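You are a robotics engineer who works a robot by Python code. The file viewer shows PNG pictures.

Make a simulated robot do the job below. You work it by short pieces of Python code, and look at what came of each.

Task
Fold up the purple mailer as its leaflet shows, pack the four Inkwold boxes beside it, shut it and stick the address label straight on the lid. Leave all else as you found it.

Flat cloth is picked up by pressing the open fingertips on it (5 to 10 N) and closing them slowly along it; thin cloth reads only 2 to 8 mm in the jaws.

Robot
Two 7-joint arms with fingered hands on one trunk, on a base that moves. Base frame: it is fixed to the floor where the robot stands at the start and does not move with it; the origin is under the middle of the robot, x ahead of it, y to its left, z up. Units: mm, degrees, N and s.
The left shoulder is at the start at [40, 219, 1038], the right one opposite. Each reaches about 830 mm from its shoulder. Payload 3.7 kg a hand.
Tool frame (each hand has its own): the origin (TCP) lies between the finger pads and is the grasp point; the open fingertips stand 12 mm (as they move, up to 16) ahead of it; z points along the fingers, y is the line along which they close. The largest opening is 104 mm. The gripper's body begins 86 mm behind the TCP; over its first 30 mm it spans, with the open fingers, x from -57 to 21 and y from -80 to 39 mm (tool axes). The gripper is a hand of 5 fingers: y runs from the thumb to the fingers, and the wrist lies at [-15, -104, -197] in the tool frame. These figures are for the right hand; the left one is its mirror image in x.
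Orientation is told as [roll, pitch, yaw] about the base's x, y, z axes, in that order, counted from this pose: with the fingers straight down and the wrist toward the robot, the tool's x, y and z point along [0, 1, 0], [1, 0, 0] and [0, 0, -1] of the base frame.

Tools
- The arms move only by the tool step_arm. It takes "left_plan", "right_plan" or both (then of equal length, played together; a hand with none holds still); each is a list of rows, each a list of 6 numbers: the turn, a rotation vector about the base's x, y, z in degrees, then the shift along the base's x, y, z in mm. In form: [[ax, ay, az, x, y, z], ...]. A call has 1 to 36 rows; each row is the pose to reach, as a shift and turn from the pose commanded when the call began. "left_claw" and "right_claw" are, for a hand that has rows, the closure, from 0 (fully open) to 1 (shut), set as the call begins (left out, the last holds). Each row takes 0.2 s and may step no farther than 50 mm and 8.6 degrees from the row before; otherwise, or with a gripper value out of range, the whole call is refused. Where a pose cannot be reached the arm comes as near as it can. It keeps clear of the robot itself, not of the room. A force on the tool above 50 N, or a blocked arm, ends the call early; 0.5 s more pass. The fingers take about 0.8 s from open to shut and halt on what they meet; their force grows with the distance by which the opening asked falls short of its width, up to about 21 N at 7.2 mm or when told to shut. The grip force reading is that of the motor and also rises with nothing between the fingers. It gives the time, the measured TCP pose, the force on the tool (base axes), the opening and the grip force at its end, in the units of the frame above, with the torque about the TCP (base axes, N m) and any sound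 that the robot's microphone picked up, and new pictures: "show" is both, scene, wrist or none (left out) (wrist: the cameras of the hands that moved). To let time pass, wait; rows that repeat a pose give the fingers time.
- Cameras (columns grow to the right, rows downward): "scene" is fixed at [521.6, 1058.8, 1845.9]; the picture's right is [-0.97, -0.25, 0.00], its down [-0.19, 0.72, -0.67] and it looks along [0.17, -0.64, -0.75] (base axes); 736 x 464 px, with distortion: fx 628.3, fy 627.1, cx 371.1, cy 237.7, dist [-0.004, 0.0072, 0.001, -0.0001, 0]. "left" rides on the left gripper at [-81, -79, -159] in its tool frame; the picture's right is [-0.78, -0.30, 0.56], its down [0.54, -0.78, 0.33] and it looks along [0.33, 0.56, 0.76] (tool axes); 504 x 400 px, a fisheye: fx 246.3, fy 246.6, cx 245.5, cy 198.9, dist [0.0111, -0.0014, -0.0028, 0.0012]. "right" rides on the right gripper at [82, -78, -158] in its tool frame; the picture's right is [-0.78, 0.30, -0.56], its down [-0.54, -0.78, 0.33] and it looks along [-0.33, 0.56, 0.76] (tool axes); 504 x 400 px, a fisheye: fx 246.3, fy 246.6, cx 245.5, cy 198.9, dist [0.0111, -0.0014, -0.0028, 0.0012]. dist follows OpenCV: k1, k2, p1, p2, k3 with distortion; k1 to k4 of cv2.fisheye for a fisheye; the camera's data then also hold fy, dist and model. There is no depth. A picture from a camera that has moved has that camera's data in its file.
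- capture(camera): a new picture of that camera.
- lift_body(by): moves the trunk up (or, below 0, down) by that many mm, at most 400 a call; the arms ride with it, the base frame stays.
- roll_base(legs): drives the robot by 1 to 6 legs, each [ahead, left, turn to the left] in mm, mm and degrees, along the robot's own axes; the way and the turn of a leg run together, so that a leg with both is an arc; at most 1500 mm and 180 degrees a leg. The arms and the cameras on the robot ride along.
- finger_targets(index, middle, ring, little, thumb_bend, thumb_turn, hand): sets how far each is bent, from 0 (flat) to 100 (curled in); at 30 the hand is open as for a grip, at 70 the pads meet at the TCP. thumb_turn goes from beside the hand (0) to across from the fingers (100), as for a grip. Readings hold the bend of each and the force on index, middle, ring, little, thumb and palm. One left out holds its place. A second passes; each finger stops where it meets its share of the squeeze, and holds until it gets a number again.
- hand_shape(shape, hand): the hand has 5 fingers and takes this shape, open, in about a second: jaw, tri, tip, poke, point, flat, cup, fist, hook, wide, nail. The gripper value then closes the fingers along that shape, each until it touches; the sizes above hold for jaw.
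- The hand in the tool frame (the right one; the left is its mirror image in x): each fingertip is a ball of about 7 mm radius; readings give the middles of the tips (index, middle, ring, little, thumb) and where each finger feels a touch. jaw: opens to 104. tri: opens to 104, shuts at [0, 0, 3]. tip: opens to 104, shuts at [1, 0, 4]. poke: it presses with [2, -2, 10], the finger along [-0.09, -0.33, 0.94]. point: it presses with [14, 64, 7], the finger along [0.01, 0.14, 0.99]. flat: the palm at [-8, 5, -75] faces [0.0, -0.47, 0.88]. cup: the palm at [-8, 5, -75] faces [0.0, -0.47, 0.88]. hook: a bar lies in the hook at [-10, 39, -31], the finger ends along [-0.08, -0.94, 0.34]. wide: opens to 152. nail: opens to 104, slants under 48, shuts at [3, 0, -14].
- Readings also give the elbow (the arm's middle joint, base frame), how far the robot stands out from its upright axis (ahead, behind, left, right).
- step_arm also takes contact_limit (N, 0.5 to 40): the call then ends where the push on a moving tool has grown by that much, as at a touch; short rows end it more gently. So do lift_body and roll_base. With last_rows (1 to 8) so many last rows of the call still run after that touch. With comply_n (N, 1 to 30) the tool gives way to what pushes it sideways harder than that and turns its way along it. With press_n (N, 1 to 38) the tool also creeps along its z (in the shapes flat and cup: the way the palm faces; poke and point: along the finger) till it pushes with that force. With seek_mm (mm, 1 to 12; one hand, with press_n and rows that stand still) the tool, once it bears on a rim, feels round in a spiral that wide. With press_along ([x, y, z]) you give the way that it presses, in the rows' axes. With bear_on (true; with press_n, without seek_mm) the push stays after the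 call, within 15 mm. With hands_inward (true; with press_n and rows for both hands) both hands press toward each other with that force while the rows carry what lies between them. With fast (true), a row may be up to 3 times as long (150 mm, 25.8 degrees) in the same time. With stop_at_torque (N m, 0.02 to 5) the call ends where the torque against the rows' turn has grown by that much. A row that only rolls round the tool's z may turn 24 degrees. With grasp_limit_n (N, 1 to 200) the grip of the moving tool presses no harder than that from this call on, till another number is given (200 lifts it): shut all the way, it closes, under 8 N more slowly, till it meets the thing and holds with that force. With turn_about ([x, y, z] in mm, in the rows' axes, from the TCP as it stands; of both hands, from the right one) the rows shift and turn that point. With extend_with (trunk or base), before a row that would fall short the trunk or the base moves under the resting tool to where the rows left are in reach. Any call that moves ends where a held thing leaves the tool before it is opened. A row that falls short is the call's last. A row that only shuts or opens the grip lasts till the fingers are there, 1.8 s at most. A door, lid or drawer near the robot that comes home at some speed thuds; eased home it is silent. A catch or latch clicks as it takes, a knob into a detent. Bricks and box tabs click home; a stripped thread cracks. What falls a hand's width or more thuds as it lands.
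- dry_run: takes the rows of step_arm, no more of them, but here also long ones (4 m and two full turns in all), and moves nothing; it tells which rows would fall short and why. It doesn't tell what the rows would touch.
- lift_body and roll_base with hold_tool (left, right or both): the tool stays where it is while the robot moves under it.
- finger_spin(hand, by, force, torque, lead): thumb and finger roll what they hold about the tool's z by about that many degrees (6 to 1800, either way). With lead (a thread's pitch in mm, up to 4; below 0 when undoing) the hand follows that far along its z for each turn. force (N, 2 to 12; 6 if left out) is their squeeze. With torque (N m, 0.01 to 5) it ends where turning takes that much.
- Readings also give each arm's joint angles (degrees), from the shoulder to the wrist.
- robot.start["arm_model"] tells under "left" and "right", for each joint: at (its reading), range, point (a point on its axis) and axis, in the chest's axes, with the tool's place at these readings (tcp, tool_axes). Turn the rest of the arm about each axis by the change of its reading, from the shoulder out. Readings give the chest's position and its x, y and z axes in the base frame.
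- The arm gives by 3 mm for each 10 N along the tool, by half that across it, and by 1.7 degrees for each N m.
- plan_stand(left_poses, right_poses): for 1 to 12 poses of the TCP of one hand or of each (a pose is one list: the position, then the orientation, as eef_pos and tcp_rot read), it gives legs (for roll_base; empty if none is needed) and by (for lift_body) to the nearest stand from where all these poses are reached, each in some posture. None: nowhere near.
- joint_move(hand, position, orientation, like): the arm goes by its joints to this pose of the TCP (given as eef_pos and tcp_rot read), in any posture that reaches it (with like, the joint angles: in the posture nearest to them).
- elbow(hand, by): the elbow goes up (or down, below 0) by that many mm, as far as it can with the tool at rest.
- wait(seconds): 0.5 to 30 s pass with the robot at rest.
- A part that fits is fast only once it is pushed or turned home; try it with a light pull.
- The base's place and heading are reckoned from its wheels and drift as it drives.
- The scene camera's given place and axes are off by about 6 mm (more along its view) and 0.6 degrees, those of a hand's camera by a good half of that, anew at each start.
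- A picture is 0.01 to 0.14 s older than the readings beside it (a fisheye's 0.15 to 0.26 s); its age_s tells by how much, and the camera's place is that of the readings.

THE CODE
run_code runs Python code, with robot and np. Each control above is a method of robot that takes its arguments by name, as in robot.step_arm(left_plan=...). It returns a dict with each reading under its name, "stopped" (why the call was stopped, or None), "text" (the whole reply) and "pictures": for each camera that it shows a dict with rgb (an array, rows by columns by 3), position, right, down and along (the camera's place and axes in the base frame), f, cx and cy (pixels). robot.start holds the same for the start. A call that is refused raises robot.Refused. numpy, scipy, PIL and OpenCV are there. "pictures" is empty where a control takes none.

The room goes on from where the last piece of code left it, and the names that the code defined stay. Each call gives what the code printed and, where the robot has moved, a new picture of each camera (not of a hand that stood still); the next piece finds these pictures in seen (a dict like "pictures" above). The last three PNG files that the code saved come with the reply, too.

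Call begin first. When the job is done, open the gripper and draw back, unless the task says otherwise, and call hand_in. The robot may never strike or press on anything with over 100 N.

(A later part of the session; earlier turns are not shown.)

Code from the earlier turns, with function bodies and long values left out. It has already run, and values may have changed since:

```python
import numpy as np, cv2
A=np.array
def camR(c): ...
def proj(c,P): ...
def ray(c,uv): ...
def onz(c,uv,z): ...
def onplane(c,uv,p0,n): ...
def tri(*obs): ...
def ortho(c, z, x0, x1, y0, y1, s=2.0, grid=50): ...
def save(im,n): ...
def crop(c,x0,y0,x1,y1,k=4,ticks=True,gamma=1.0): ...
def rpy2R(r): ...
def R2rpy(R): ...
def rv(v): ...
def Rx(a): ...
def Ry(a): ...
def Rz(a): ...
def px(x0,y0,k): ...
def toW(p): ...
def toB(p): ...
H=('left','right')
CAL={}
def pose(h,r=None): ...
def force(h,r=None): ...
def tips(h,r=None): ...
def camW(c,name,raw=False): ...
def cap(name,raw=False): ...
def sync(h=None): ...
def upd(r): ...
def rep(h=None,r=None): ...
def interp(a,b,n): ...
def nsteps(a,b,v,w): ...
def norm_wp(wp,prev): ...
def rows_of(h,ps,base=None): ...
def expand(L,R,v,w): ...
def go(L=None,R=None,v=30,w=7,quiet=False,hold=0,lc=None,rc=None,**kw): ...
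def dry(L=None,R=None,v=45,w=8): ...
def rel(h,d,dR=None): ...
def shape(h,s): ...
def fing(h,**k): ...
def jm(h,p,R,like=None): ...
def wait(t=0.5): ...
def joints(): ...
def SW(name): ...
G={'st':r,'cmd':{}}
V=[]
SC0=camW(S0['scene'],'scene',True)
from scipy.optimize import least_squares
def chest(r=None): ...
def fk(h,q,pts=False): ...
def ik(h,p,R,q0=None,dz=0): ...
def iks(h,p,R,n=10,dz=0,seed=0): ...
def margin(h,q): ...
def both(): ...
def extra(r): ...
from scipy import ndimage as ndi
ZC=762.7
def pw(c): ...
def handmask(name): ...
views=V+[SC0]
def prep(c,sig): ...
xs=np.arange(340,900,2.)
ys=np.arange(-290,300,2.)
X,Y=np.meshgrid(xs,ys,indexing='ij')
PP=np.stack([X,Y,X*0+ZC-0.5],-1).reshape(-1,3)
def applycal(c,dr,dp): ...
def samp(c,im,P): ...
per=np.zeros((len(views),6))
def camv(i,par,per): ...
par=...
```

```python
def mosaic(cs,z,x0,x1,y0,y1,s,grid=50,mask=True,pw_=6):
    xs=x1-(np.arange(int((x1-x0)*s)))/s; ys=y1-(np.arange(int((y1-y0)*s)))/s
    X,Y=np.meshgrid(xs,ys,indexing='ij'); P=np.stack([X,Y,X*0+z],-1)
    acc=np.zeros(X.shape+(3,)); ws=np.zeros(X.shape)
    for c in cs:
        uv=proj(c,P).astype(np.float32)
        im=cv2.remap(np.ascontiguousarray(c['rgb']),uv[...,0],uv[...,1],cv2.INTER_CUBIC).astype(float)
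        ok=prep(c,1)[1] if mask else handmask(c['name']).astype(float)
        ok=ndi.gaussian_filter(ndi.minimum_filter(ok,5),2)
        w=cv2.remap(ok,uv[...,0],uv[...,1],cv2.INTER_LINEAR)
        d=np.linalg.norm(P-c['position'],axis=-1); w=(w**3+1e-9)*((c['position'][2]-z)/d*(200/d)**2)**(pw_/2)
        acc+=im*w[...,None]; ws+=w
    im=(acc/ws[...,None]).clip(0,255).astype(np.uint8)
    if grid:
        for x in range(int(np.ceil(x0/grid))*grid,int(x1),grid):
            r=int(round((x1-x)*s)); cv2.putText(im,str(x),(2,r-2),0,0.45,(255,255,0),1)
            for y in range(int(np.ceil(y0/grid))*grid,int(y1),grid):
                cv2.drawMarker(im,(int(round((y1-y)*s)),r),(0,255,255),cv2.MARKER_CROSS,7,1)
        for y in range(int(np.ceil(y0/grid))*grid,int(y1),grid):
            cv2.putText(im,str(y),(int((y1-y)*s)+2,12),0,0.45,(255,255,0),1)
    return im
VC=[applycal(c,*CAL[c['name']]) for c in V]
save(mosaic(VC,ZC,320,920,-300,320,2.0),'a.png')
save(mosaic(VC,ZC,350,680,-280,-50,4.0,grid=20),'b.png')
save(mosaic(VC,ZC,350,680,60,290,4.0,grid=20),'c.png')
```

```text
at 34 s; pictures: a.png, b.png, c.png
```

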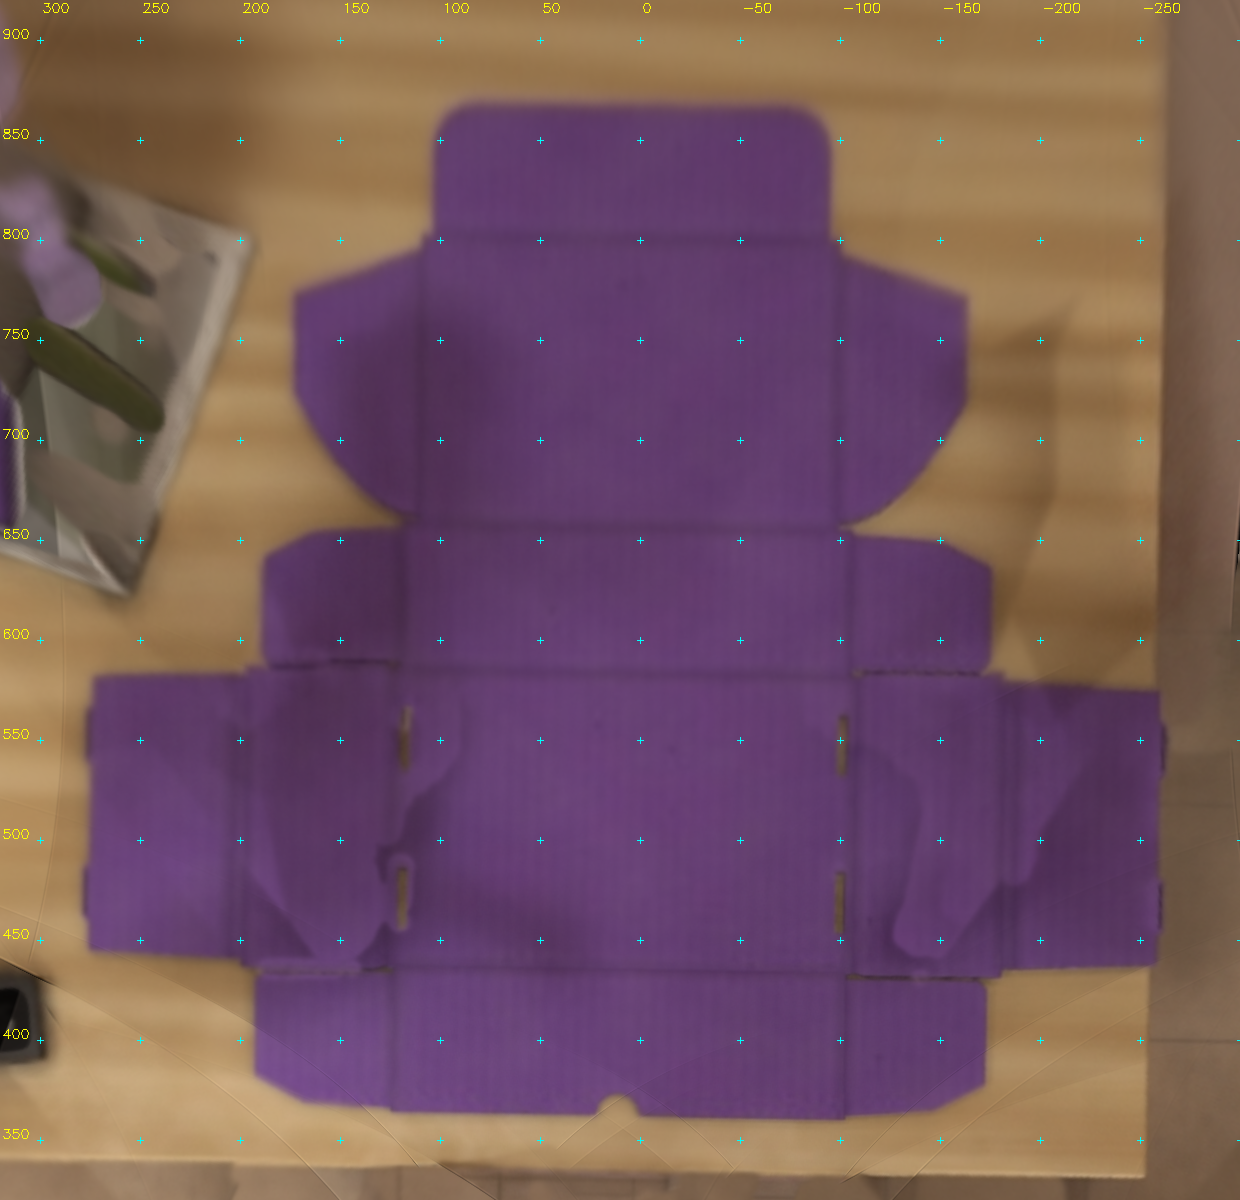

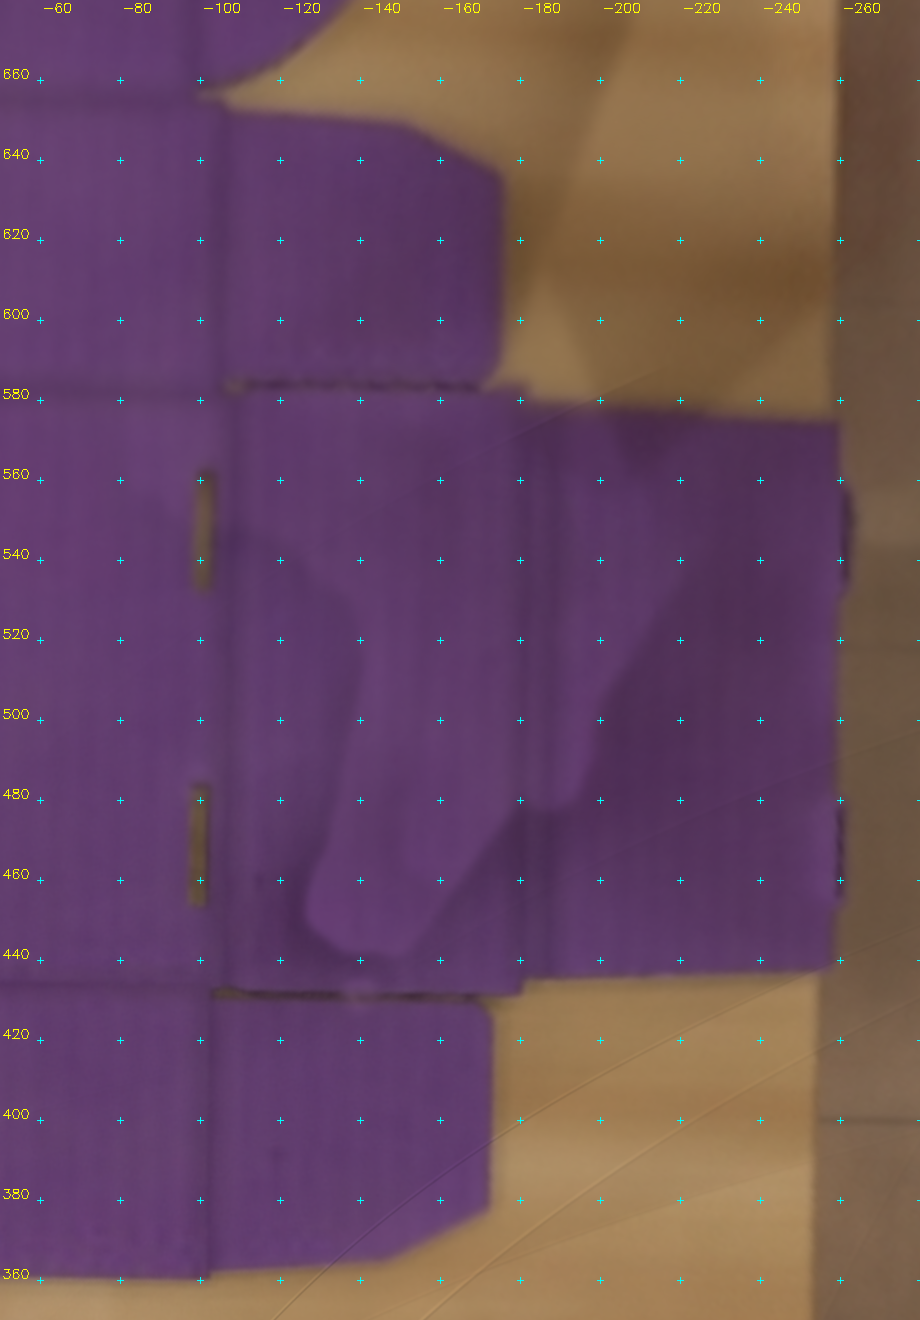

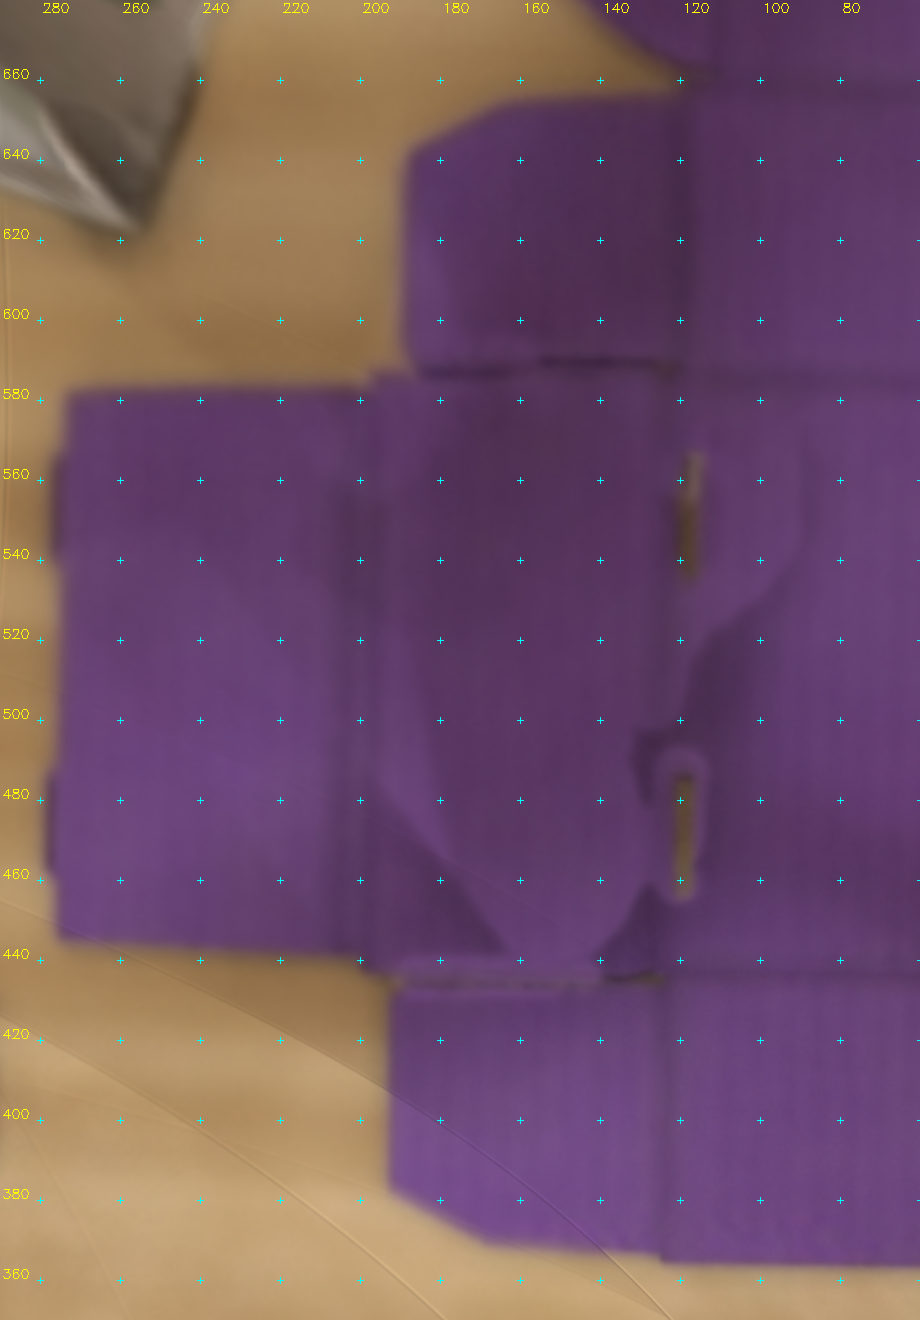

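```python
def virt(c,target,f=700,W=640,Hh=520,up=(0,0,1)):
    z=A(target,float)-c['position']; z/=np.linalg.norm(z); x=np.cross(z,up); x/=np.linalg.norm(x); y=np.cross(z,x)
    u,v=np.meshgrid(np.arange(W)-W/2,np.arange(Hh)-Hh/2)
    P=c['position']+(u[...,None]*x+v[...,None]*y+f*z)
    uv=proj(c,P).astype(np.float32)
    im=cv2.remap(np.ascontiguousarray(c['rgb']),uv[...,0],uv[...,1],cv2.INTER_CUBIC)
    return dict(rgb=im,position=c['position'],right=x,down=y,along=z,f=f,fy=f,cx=W/2,cy=Hh/2,dist=np.zeros(5),model='radial',name='virt')
def gam(im,g=0.7): return (255*(im/255.)**g).astype(np.uint8)
go(L=[([500,130,900],[0,0,-80])],R=[([500,-130,900],[0,0,0])],v=30)
go(L=[([520,70,870],[0,-45,-70])],v=30); joints()
ims=[]
for s_ in ['jaw','point','poke','flat','hook','nail']:
    r=shape('right',s_); print(s_,r['right_bend'],r['right_fingertips'])
    c=cap('left'); ims.append(gam(virt(c,[480,-130,970],f=500,W=480,Hh=480)['rgb']))
save(np.vstack([np.hstack(ims[:3]),np.hstack(ims[3:])]),'a.png')
```

```text
L p [500.7 129.9 898.7] rpy [ -0.2  -0.3 -80. ] F [-0.1 -0.2 -0.5] err [ 0.7 -0.1 -1.3] w 103.7 ff [0.0, 0.1, 0.0, 0.0, 0.0, 0.1]
R p [ 499.3 -130.4  899.6] rpy [-0.2 -0.2 -0.1] F [0.4 0.6 1. ] err [-0.7 -0.4 -0.4] w 103.9 ff [0.0, 0.1, 0.1, 0.0, 0.0, 0.0]
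L p [519.9  70.2 871.8] rpy [ -0.2 -45.1 -69.6] F [ 0.7  0.3 -0.1] err [-0.1  0.2  1.8] w 103.7 ff [0.0, 0.0, 0.0, 0.0, 0.1, 0.1]
left [36.1, 39.8, -45.5, 87.3, 128.0, -39.4, -78.8] elbow [200.7 412.3 947. ]
right [61.9, 39.2, -64.2, 114.9, 38.6, -89.6, 64.0] elbow [ 269.4 -403.9 1029.1]
chest [   0.3    3.2 1141.5]
jaw [30.0, 30.0, 30.0, 30.0, 30.0, 97.0] [[7.1, 57.2, 3.0], [-10.9, 59.2, 4.0], [-27.4, 58.5, -0.1], [-42.9, 56.7, -19.6], [-0.5, -59.0, 1.4]]
point [28.0, 96.0, 97.0, 96.0, 98.0, 58.0] [[13.1, 59.8, 2.0], [-9.6, -8.7, -51.6], [-23.9, -10.8, -57.2], [-38.1, -10.0, -61.4], [18.7, 32.7, -27.0]]
poke [69.0, 91.0, 93.0, 92.0, 100.0, 94.0] [[2.3, 3.7, 4.5], [-8.7, -3.8, -44.4], [-24.4, -6.9, -52.2], [-38.3, -8.9, -54.8], [10.2, 0.0, -37.4]]
flat [3.0, 5.0, 8.0, 16.0, 34.0, 20.0] [[9.3, 92.1, -19.9], [-11.3, 99.1, -13.4], [-31.6, 88.5, -15.8], [-56.1, 65.9, -26.8], [42.4, 53.9, -45.9]]
hook [56.0, 48.0, 57.0, 63.0, 35.0, 14.0] [[8.6, 34.8, -14.1], [-9.9, 41.0, -7.3], [-29.4, 31.8, -14.8], [-46.5, 24.9, -28.6], [47.9, 50.7, -43.6]]
nail [32.0, 90.0, 93.0, 94.0, 33.0, 94.0] [[-0.5, 54.9, 3.4], [-9.5, -2.3, -43.1], [-24.2, -5.6, -53.6], [-38.3, -7.9, -57.4], [6.2, -53.8, 3.9]]
at 46 s; pictures: scene, right, left, a.png
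```

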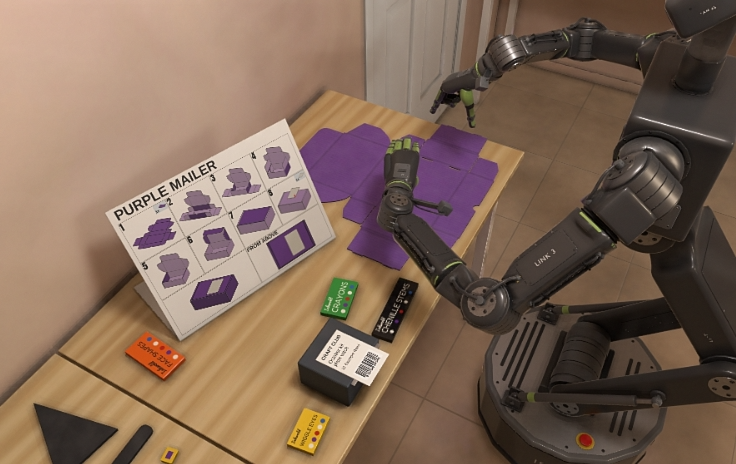

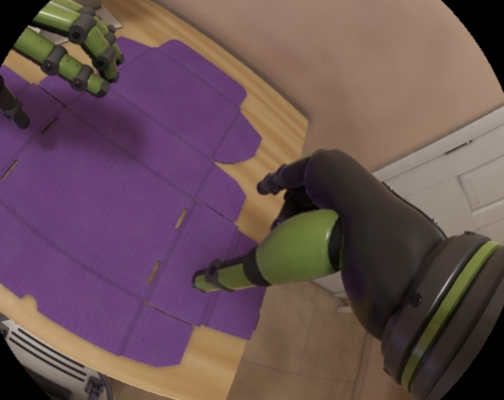

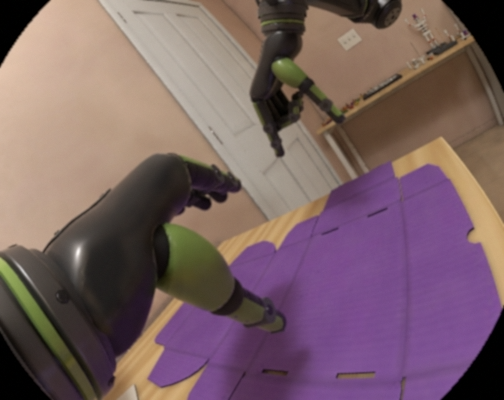

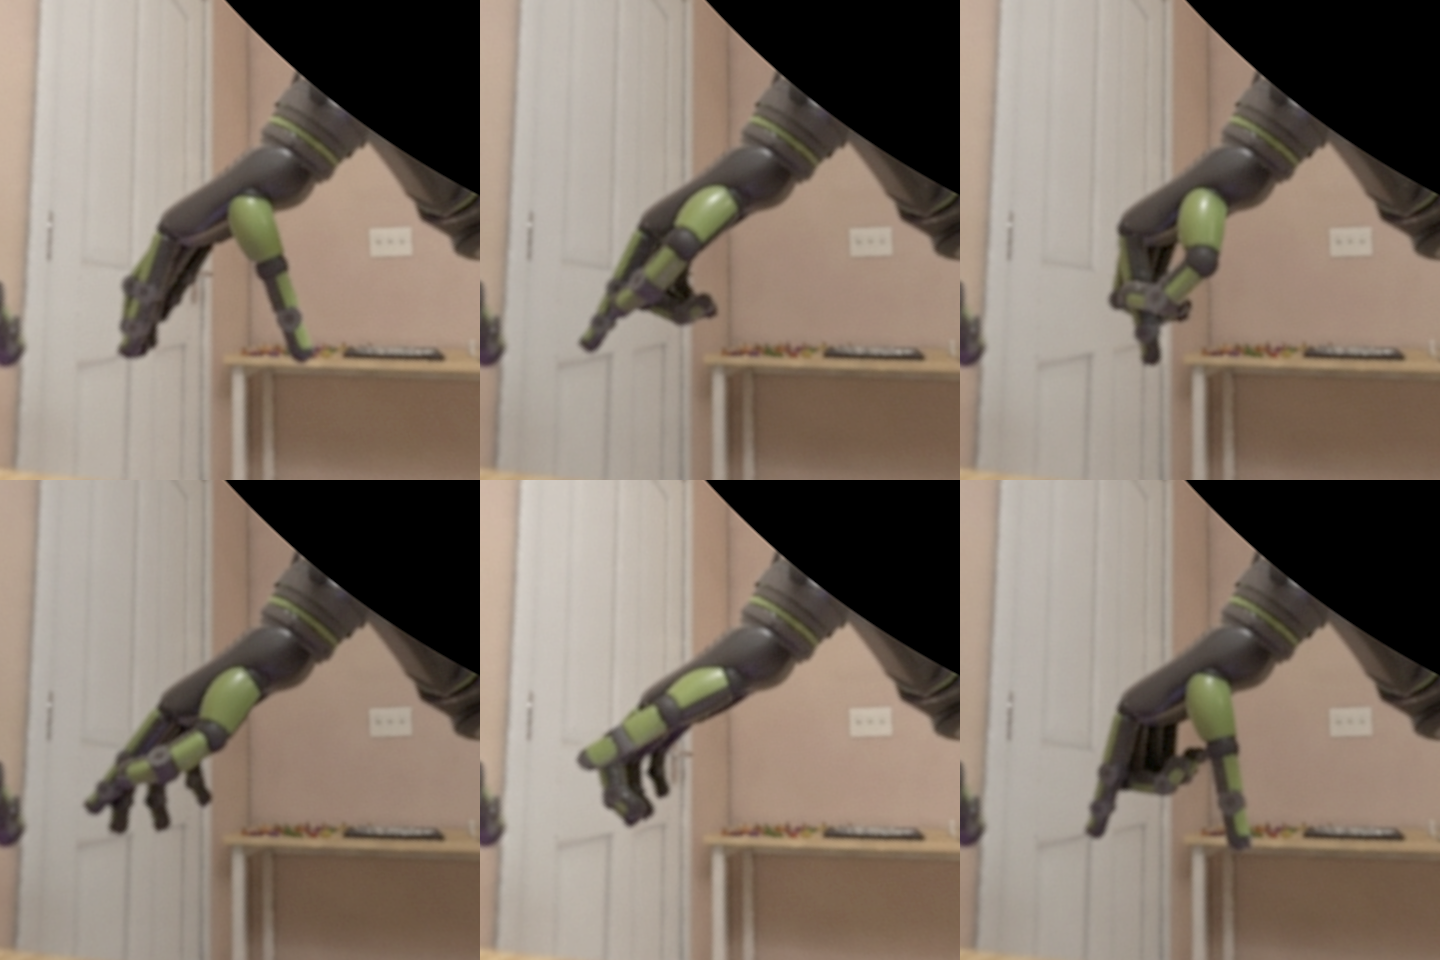

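```python
def planeview(c,o,ex,ey,a0,a1,b0,b1,s=3,grid=20,g=0.7):
    # picture right = ex (a), picture up = ey (b)
    a=a0+np.arange(int((a1-a0)*s))/s; b=b1-np.arange(int((b1-b0)*s))/s
    Aa,Bb=np.meshgrid(a,b); P=A(o,float)+Aa[...,None]*A(ex,float)+Bb[...,None]*A(ey,float)
    uv=proj(c,P).astype(np.float32); im=gam(cv2.remap(np.ascontiguousarray(c['rgb']),uv[...,0],uv[...,1],cv2.INTER_CUBIC),g)
    if grid:
        for x in range(int(np.ceil(a0/grid))*grid,int(a1),grid):
            cv2.putText(im,str(x),(int((x-a0)*s)-8,12),0,0.38,(255,255,0),1)
            for y in range(int(np.ceil(b0/grid))*grid,int(b1),grid):
                cv2.drawMarker(im,(int(round((x-a0)*s)),int(round((b1-y)*s))),(0,255,255),cv2.MARKER_CROSS,5,1)
        for y in range(int(np.ceil(b0/grid))*grid,int(b1),grid): cv2.putText(im,str(y),(1,int((b1-y)*s)+4),0,0.38,(255,255,0),1)
    return im
go(R=[([490,-110,860],[0,0,0])],L=[([560,60,900],[0,-50,-60])],v=30)
def hv():
    c=cap('left'); p,R=pose('right'); return planeview(c,p+R[:,0]*5,R[:,1],-R[:,2],-110,120,-25,170,s=2.2)
print(cap('left')['position'])
ims=[]; FT={}
shape('right','jaw')
for b in [0,15,30,50,70,85,100]:
    r=fing('right',index=b,middle=b,ring=b,little=b,thumb_bend=0,thumb_turn=100); FT[b]=r['right_fingertips']; print(b,r['right_bend'],r['right_fingertips'])
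    if b!=85: ims.append(hv())
save(np.vstack([np.hstack(ims[:3]),np.hstack(ims[3:])]),'a.png')
ims=[]
fing('right',index=0,middle=0,ring=0,little=0)
for tb,tt in [(0,0),(0,50),(30,100),(50,100),(70,100),(100,100),(50,50),(100,50),(50,0),(100,0)]:
    r=fing('right',thumb_bend=tb,thumb_turn=tt); print(tb,tt,r['right_bend'][4:],r['right_fingertips'][4])
    if len(ims)<6: ims.append(hv())
save(np.vstack([np.hstack(ims[:3]),np.hstack(ims[3:])]),'b.png')
```

```text
L p [559.4  59.5 901.2] rpy [ -0.4 -50.1 -59.7] F [ 0.3 -0.3  0.3] err [-0.6 -0.5  1.2] w 103.7 ff [0.1, 0.1, 0.0, 0.0, 0.0, 0.0]
R p [ 488.1 -109.3  860. ] rpy [-0.2 -0.2  0. ] F [ 0.3 -0.7  0.1] err [-1.9  0.7  0. ] w 104.1 ff [0.0, 0.0, 0.0, 0.0, 0.0, 0.1]
[408.9 160.  942.5]
0 [20.0, 7.0, 3.0, 24.0, 0.0, 98.0] [[8.5, 72.2, -4.3], [-11.1, 96.7, -12.8], [-32.1, 94.4, -20.7], [-49.4, 62.0, -23.0], [2.2, -77.6, -7.1]]
15 [15.0, 15.0, 15.0, 16.0, 0.0, 99.0] [[9.8, 78.2, -7.3], [-11.1, 84.4, -4.0], [-30.2, 80.3, -9.3], [-48.1, 65.8, -26.4], [2.4, -78.6, -7.6]]
30 [31.0, 30.0, 30.0, 32.0, 0.0, 99.0] [[5.1, 56.8, 2.6], [-10.7, 58.5, 3.8], [-27.2, 59.8, 0.1], [-42.4, 55.6, -19.1], [2.4, -78.6, -7.6]]
50 [35.0, 50.0, 49.0, 50.0, 0.0, 99.0] [[7.1, 51.9, 5.4], [-10.5, 32.5, 5.0], [-28.0, 33.4, 1.1], [-42.6, 35.2, -11.9], [2.4, -78.6, -7.6]]
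70 [62.0, 70.0, 70.0, 70.0, 0.0, 99.0] [[5.4, 14.7, 5.4], [-11.4, 8.1, 4.8], [-28.3, 7.5, -0.5], [-42.3, 9.2, -12.4], [2.4, -78.6, -7.6]]
85 [76.0, 80.0, 80.0, 80.0, 0.0, 98.0] [[5.1, -7.1, -5.6], [-10.3, -11.7, -15.9], [-24.1, -13.9, -18.8], [-36.6, -11.3, -25.8], [1.6, -79.4, -8.2]]
100 [84.0, 91.0, 90.0, 90.0, 0.0, 99.0] [[3.9, -17.6, -22.4], [-10.1, -20.2, -38.8], [-24.4, -23.6, -42.7], [-33.2, -20.3, -46.8], [2.2, -77.3, -8.0]]
0 0 [0.0, 77.0] [33.7, -79.1, -12.1]
0 50 [4.0, 52.0] [71.2, -72.6, -31.0]
30 100 [31.0, 91.0] [14.0, -60.7, 0.4]
50 100 [32.0, 100.0] [-2.7, -50.3, 3.2]
70 100 [32.0, 100.0] [-2.2, -17.0, 5.8]
100 100 [13.0, 96.0] [2.9, 10.9, -1.1]
50 50 [41.0, 45.0] [62.3, -15.3, -14.7]
100 50 [100.0, 26.0] [38.0, 30.7, -29.3]
50 0 [37.0, 15.0] [91.5, 2.5, -55.1]
100 0 [98.0, 23.0] [50.4, 41.9, -51.8]
at 71 s; pictures: scene, right, left, a.png, b.png
```

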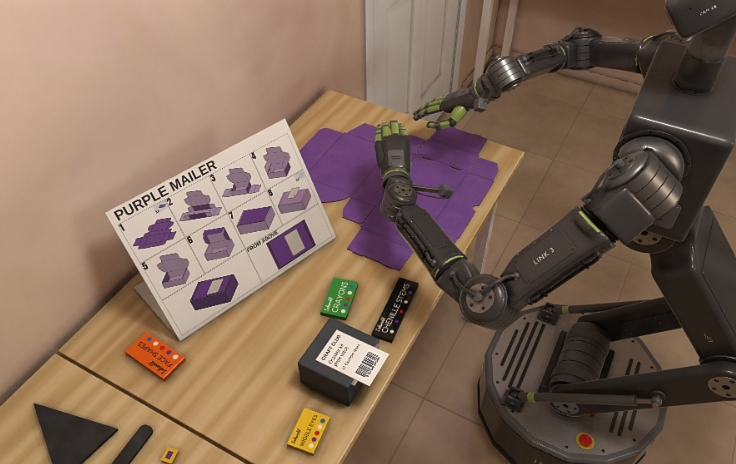

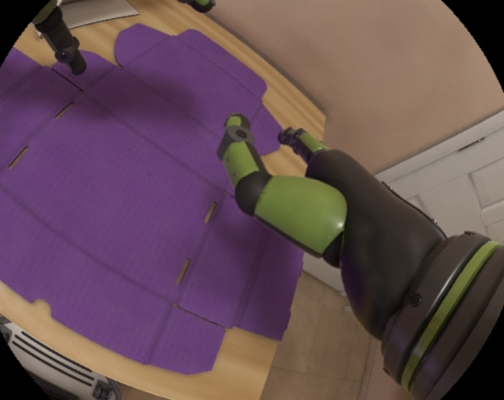

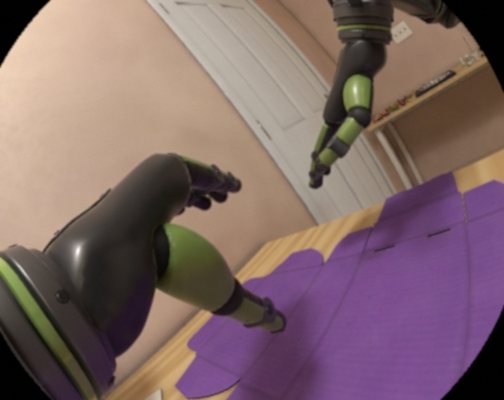

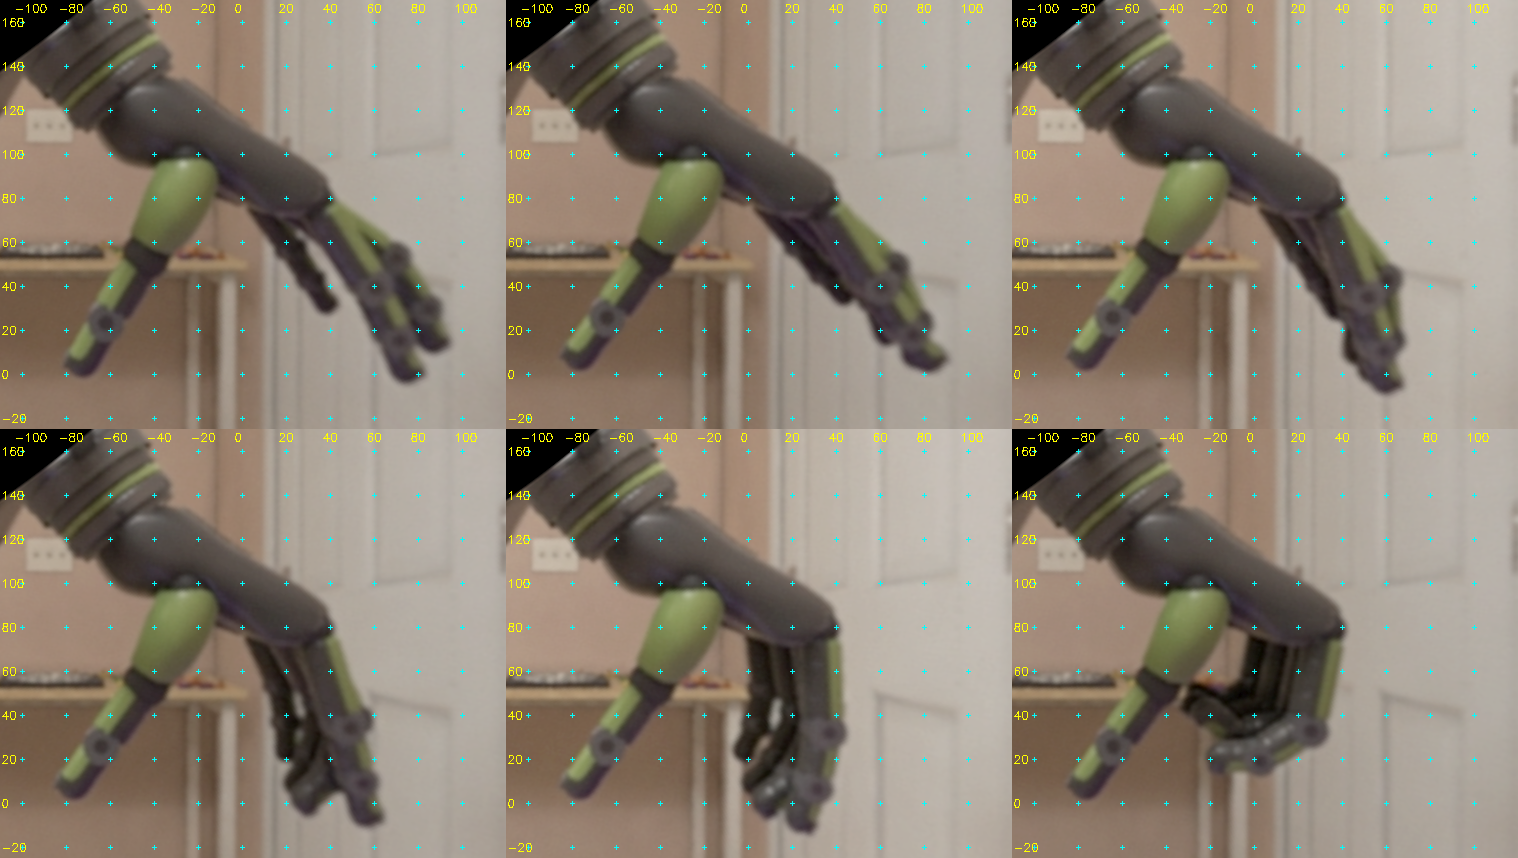

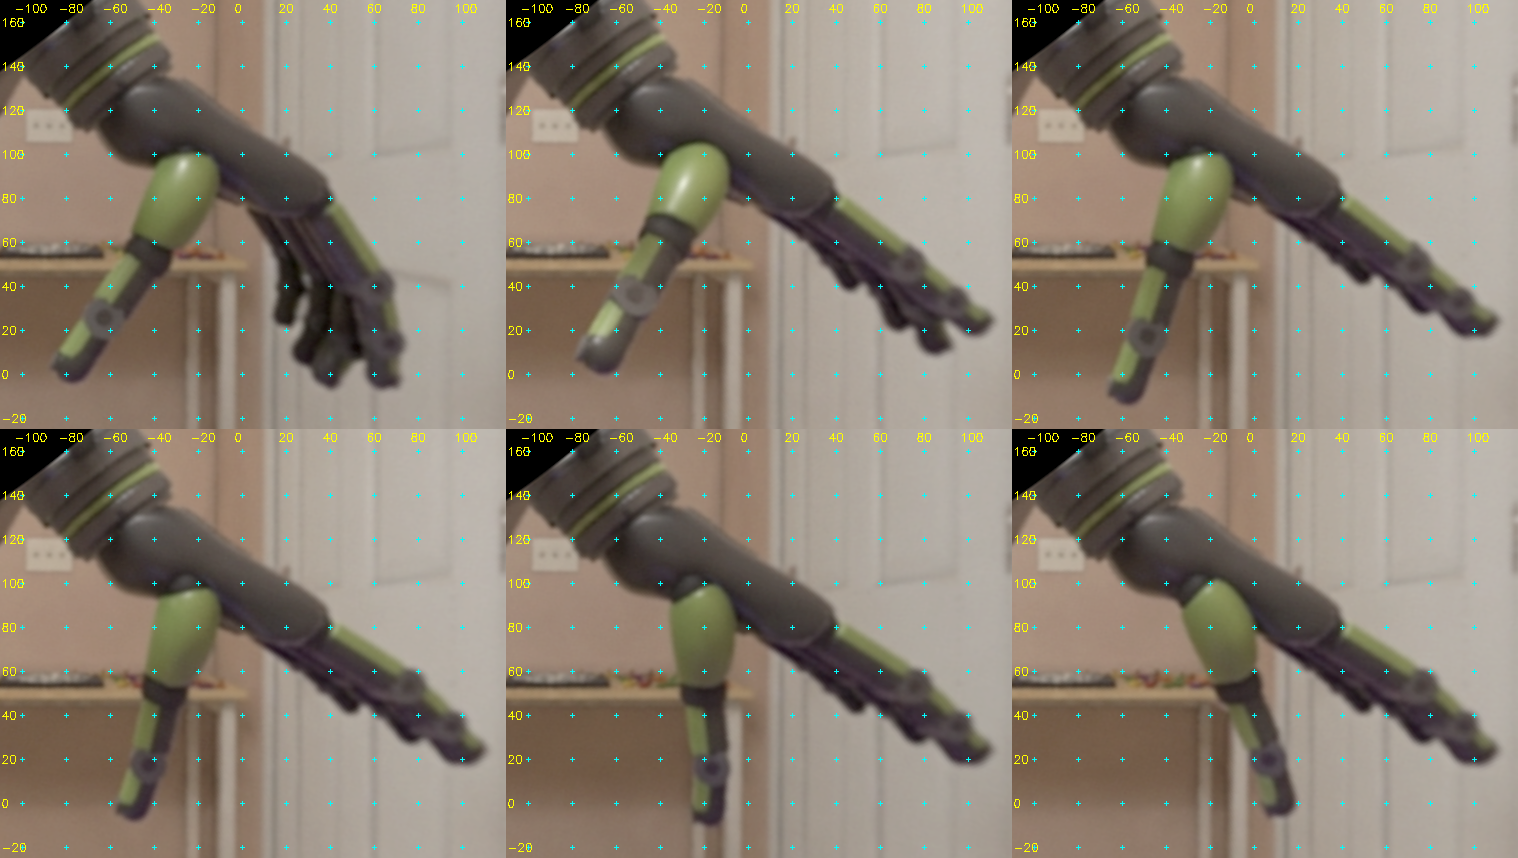

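```python
shape('right','jaw')
SC=applycal(SC0,*CAL['scene'])
# leaflet corners: scene px
cs={'br':(336,237),'tr':(285,118.5),'tl':(105.5,212.5),'bl':(180,340.5)}
cl={'br':(297,184),'tr':(212,32),'tl':(86,141)}
for k in cl: print(k,tri((SC,cs[k]),(VC[1],cl[k])))
print(onz(SC,cs['bl'],761),onz(SC,cs['br'],761))
save(ortho(SC,761,280,1000,-300,1000,1.2,50),'a.png')
```

```text
br (array([617.4, 259.9, 769. ]), [0.3, 0.3])
tr (array([ 761.3,  208.2, 1024. ]), [1.9, 1.9])
tl (array([ 899.6,  603.4, 1023. ]), [2.8, 2.8])
[761.2 651.5 761. ] [621.8 253.6 761. ]
at 72 s; pictures: scene, right, a.png
```

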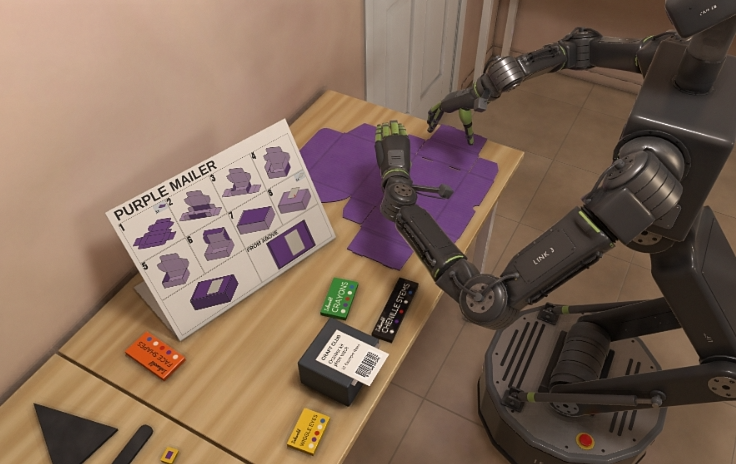

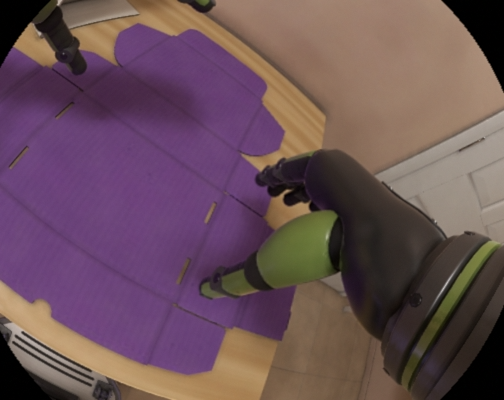

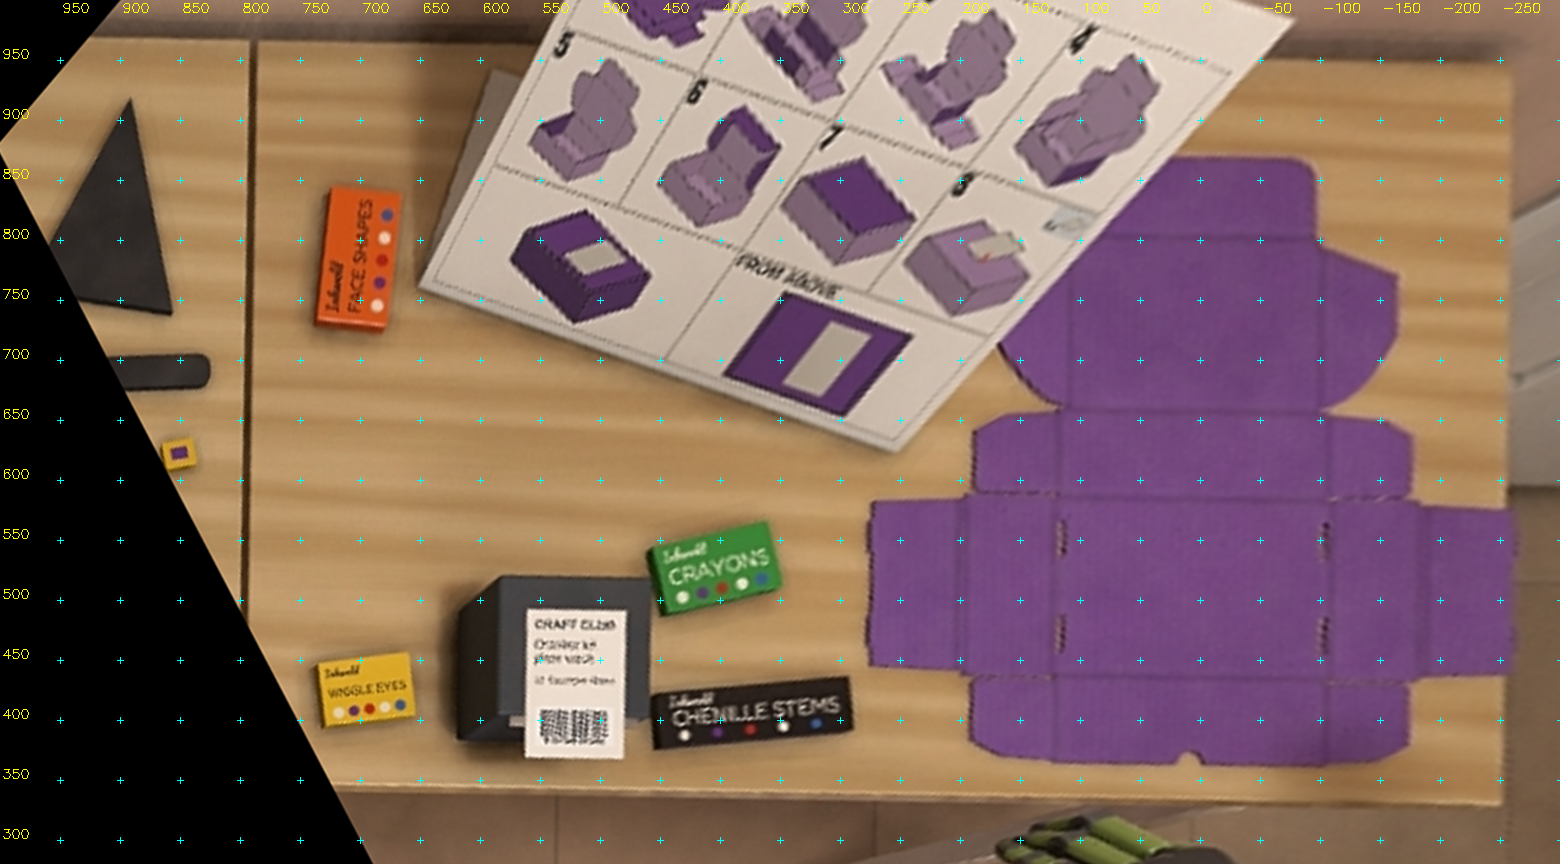

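```python
def camtool(h):
    c=cap(h); p,R=pose(h); return R.T@(c['position']-p), camR(c)@R, c
CT={h:camtool(h) for h in H}
def camat(h,p,R):
    t,M,c=CT[h]; d=dict(c); d['position']=p+R@t; d['right'],d['down'],d['along']=M@R.T; return d
LB,LT,LTL=A([617.4,259.9,769]),A([761.3,208.2,1024]),A([899.6,603.4,1023])
ex=(LT-LTL)/np.linalg.norm(LT-LTL); ey=(LT-LB); ey-=ex*(ey@ex); ey/=np.linalg.norm(ey); nL=np.cross(ex,ey); print(nL)
gp=A([LB-ex*a+ey*b for a in np.linspace(10,410,7) for b in np.linspace(10,250,5)])
hm=handmask('left'); yy,xx=np.mgrid[:400,:504]; hm=hm&(np.hypot(xx-245,yy-199)<265)
rs=np.random.RandomState(1); best=[]
for i in range(15000):
    p=rs.uniform([500,300,900],[780,650,1150]); rp=rs.uniform([-30,-50,-20],[30,30,70]); R=rpy2R(rp)
    pts=p+A([[0,70,10],[40,70,0],[0,-60,10],[0,40,-90],[50,30,-90]])@R.T
    if ((pts-LB)@nL).min()<60: continue
    uv=proj(camat('left',p,R),gp)
    if uv.min()<2 or uv[:,0].max()>500 or uv[:,1].max()>396: continue
    if not hm[uv[:,1].astype(int),uv[:,0].astype(int)].all(): continue
    best.append((cv2.contourArea(cv2.convexHull(uv.astype(np.float32))),p,rp))
best.sort(key=lambda x:-x[0])
for a,p,rp in best[:6]:
    q,e=ik('left',p,rpy2R(rp)); print(round(a),p,rp,round(e,1),q)
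```

```text
[-0.8  0.3  0.5]
44631 [681.6 477.9 979.6] [-21.4  29.4  66. ] 13.5 [ 92.5  30.5 -66.1   7.6  71.2 -73.5  54.6]
42868 [594.1 442.  984.2] [-17.9  22.4  28.4] 0.0 [ 84.1  51.7 -64.5  50.9  80.  -83.3  34.4]
41737 [652.3 375.7 978.1] [  4.  -34.2  37.2] 0.0 [ 41.3  19.4 -14.9  89.9 -25.4 -76.8  42.1]
41234 [643.8 347.5 939.3] [ 3.1  1.6 60.1] 0.0 [ 89.1  32.3 -88.6  58.   53.4 -90.3  84.6]
40272 [599.6 366.3 919.3] [-21.7 -34.8  52.1] 0.0 [  20.1   18.1   -5.9  104.9  152.3   64.9 -119. ]
39943 [586.  419.7 991.4] [-21.3  23.8  29.1] 0.0 [ 84.4  54.7 -66.8  57.9  84.3 -82.5  41.5]
at 72 s; pictures: none, as the robot has not moved
```

```python
go(L=[([520,150,990],[0,0,-10]),([520,420,1000],[-17.9,22.4,28.4]),([594,442,984],None)],v=35); wait(.5); joints()
c=cap('left'); LV=c
save(planeview(c,LB,ex,ey,-430,10,-10,305,s=3.2,grid=0,g=1),'a.png')
save(planeview(SC,LB,ex,ey,-430,10,-10,305,s=3.2,grid=0,g=1),'b.png')
```

```text
L p [593.3 444.  984.4] rpy [-17.8  22.3  28.4] F [-0.1 -0.  -0.1] err [-0.7  2.   0.4] w 103.7 ff [0.0, 0.0, 0.1, 0.0, 0.0, 0.1]
left [73.2, 46.6, -36.5, 52.4, 60.8, -93.0, 31.8] elbow [ 264.6  444.8 1095.1]
right [58.4, 36.7, -68.6, 114.3, 32.6, -87.4, 68.0] elbow [ 272.3 -391.8 1009.8]
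chest [   2.1    3.3 1143. ]
at 78 s; pictures: scene, left, a.png, b.png
```

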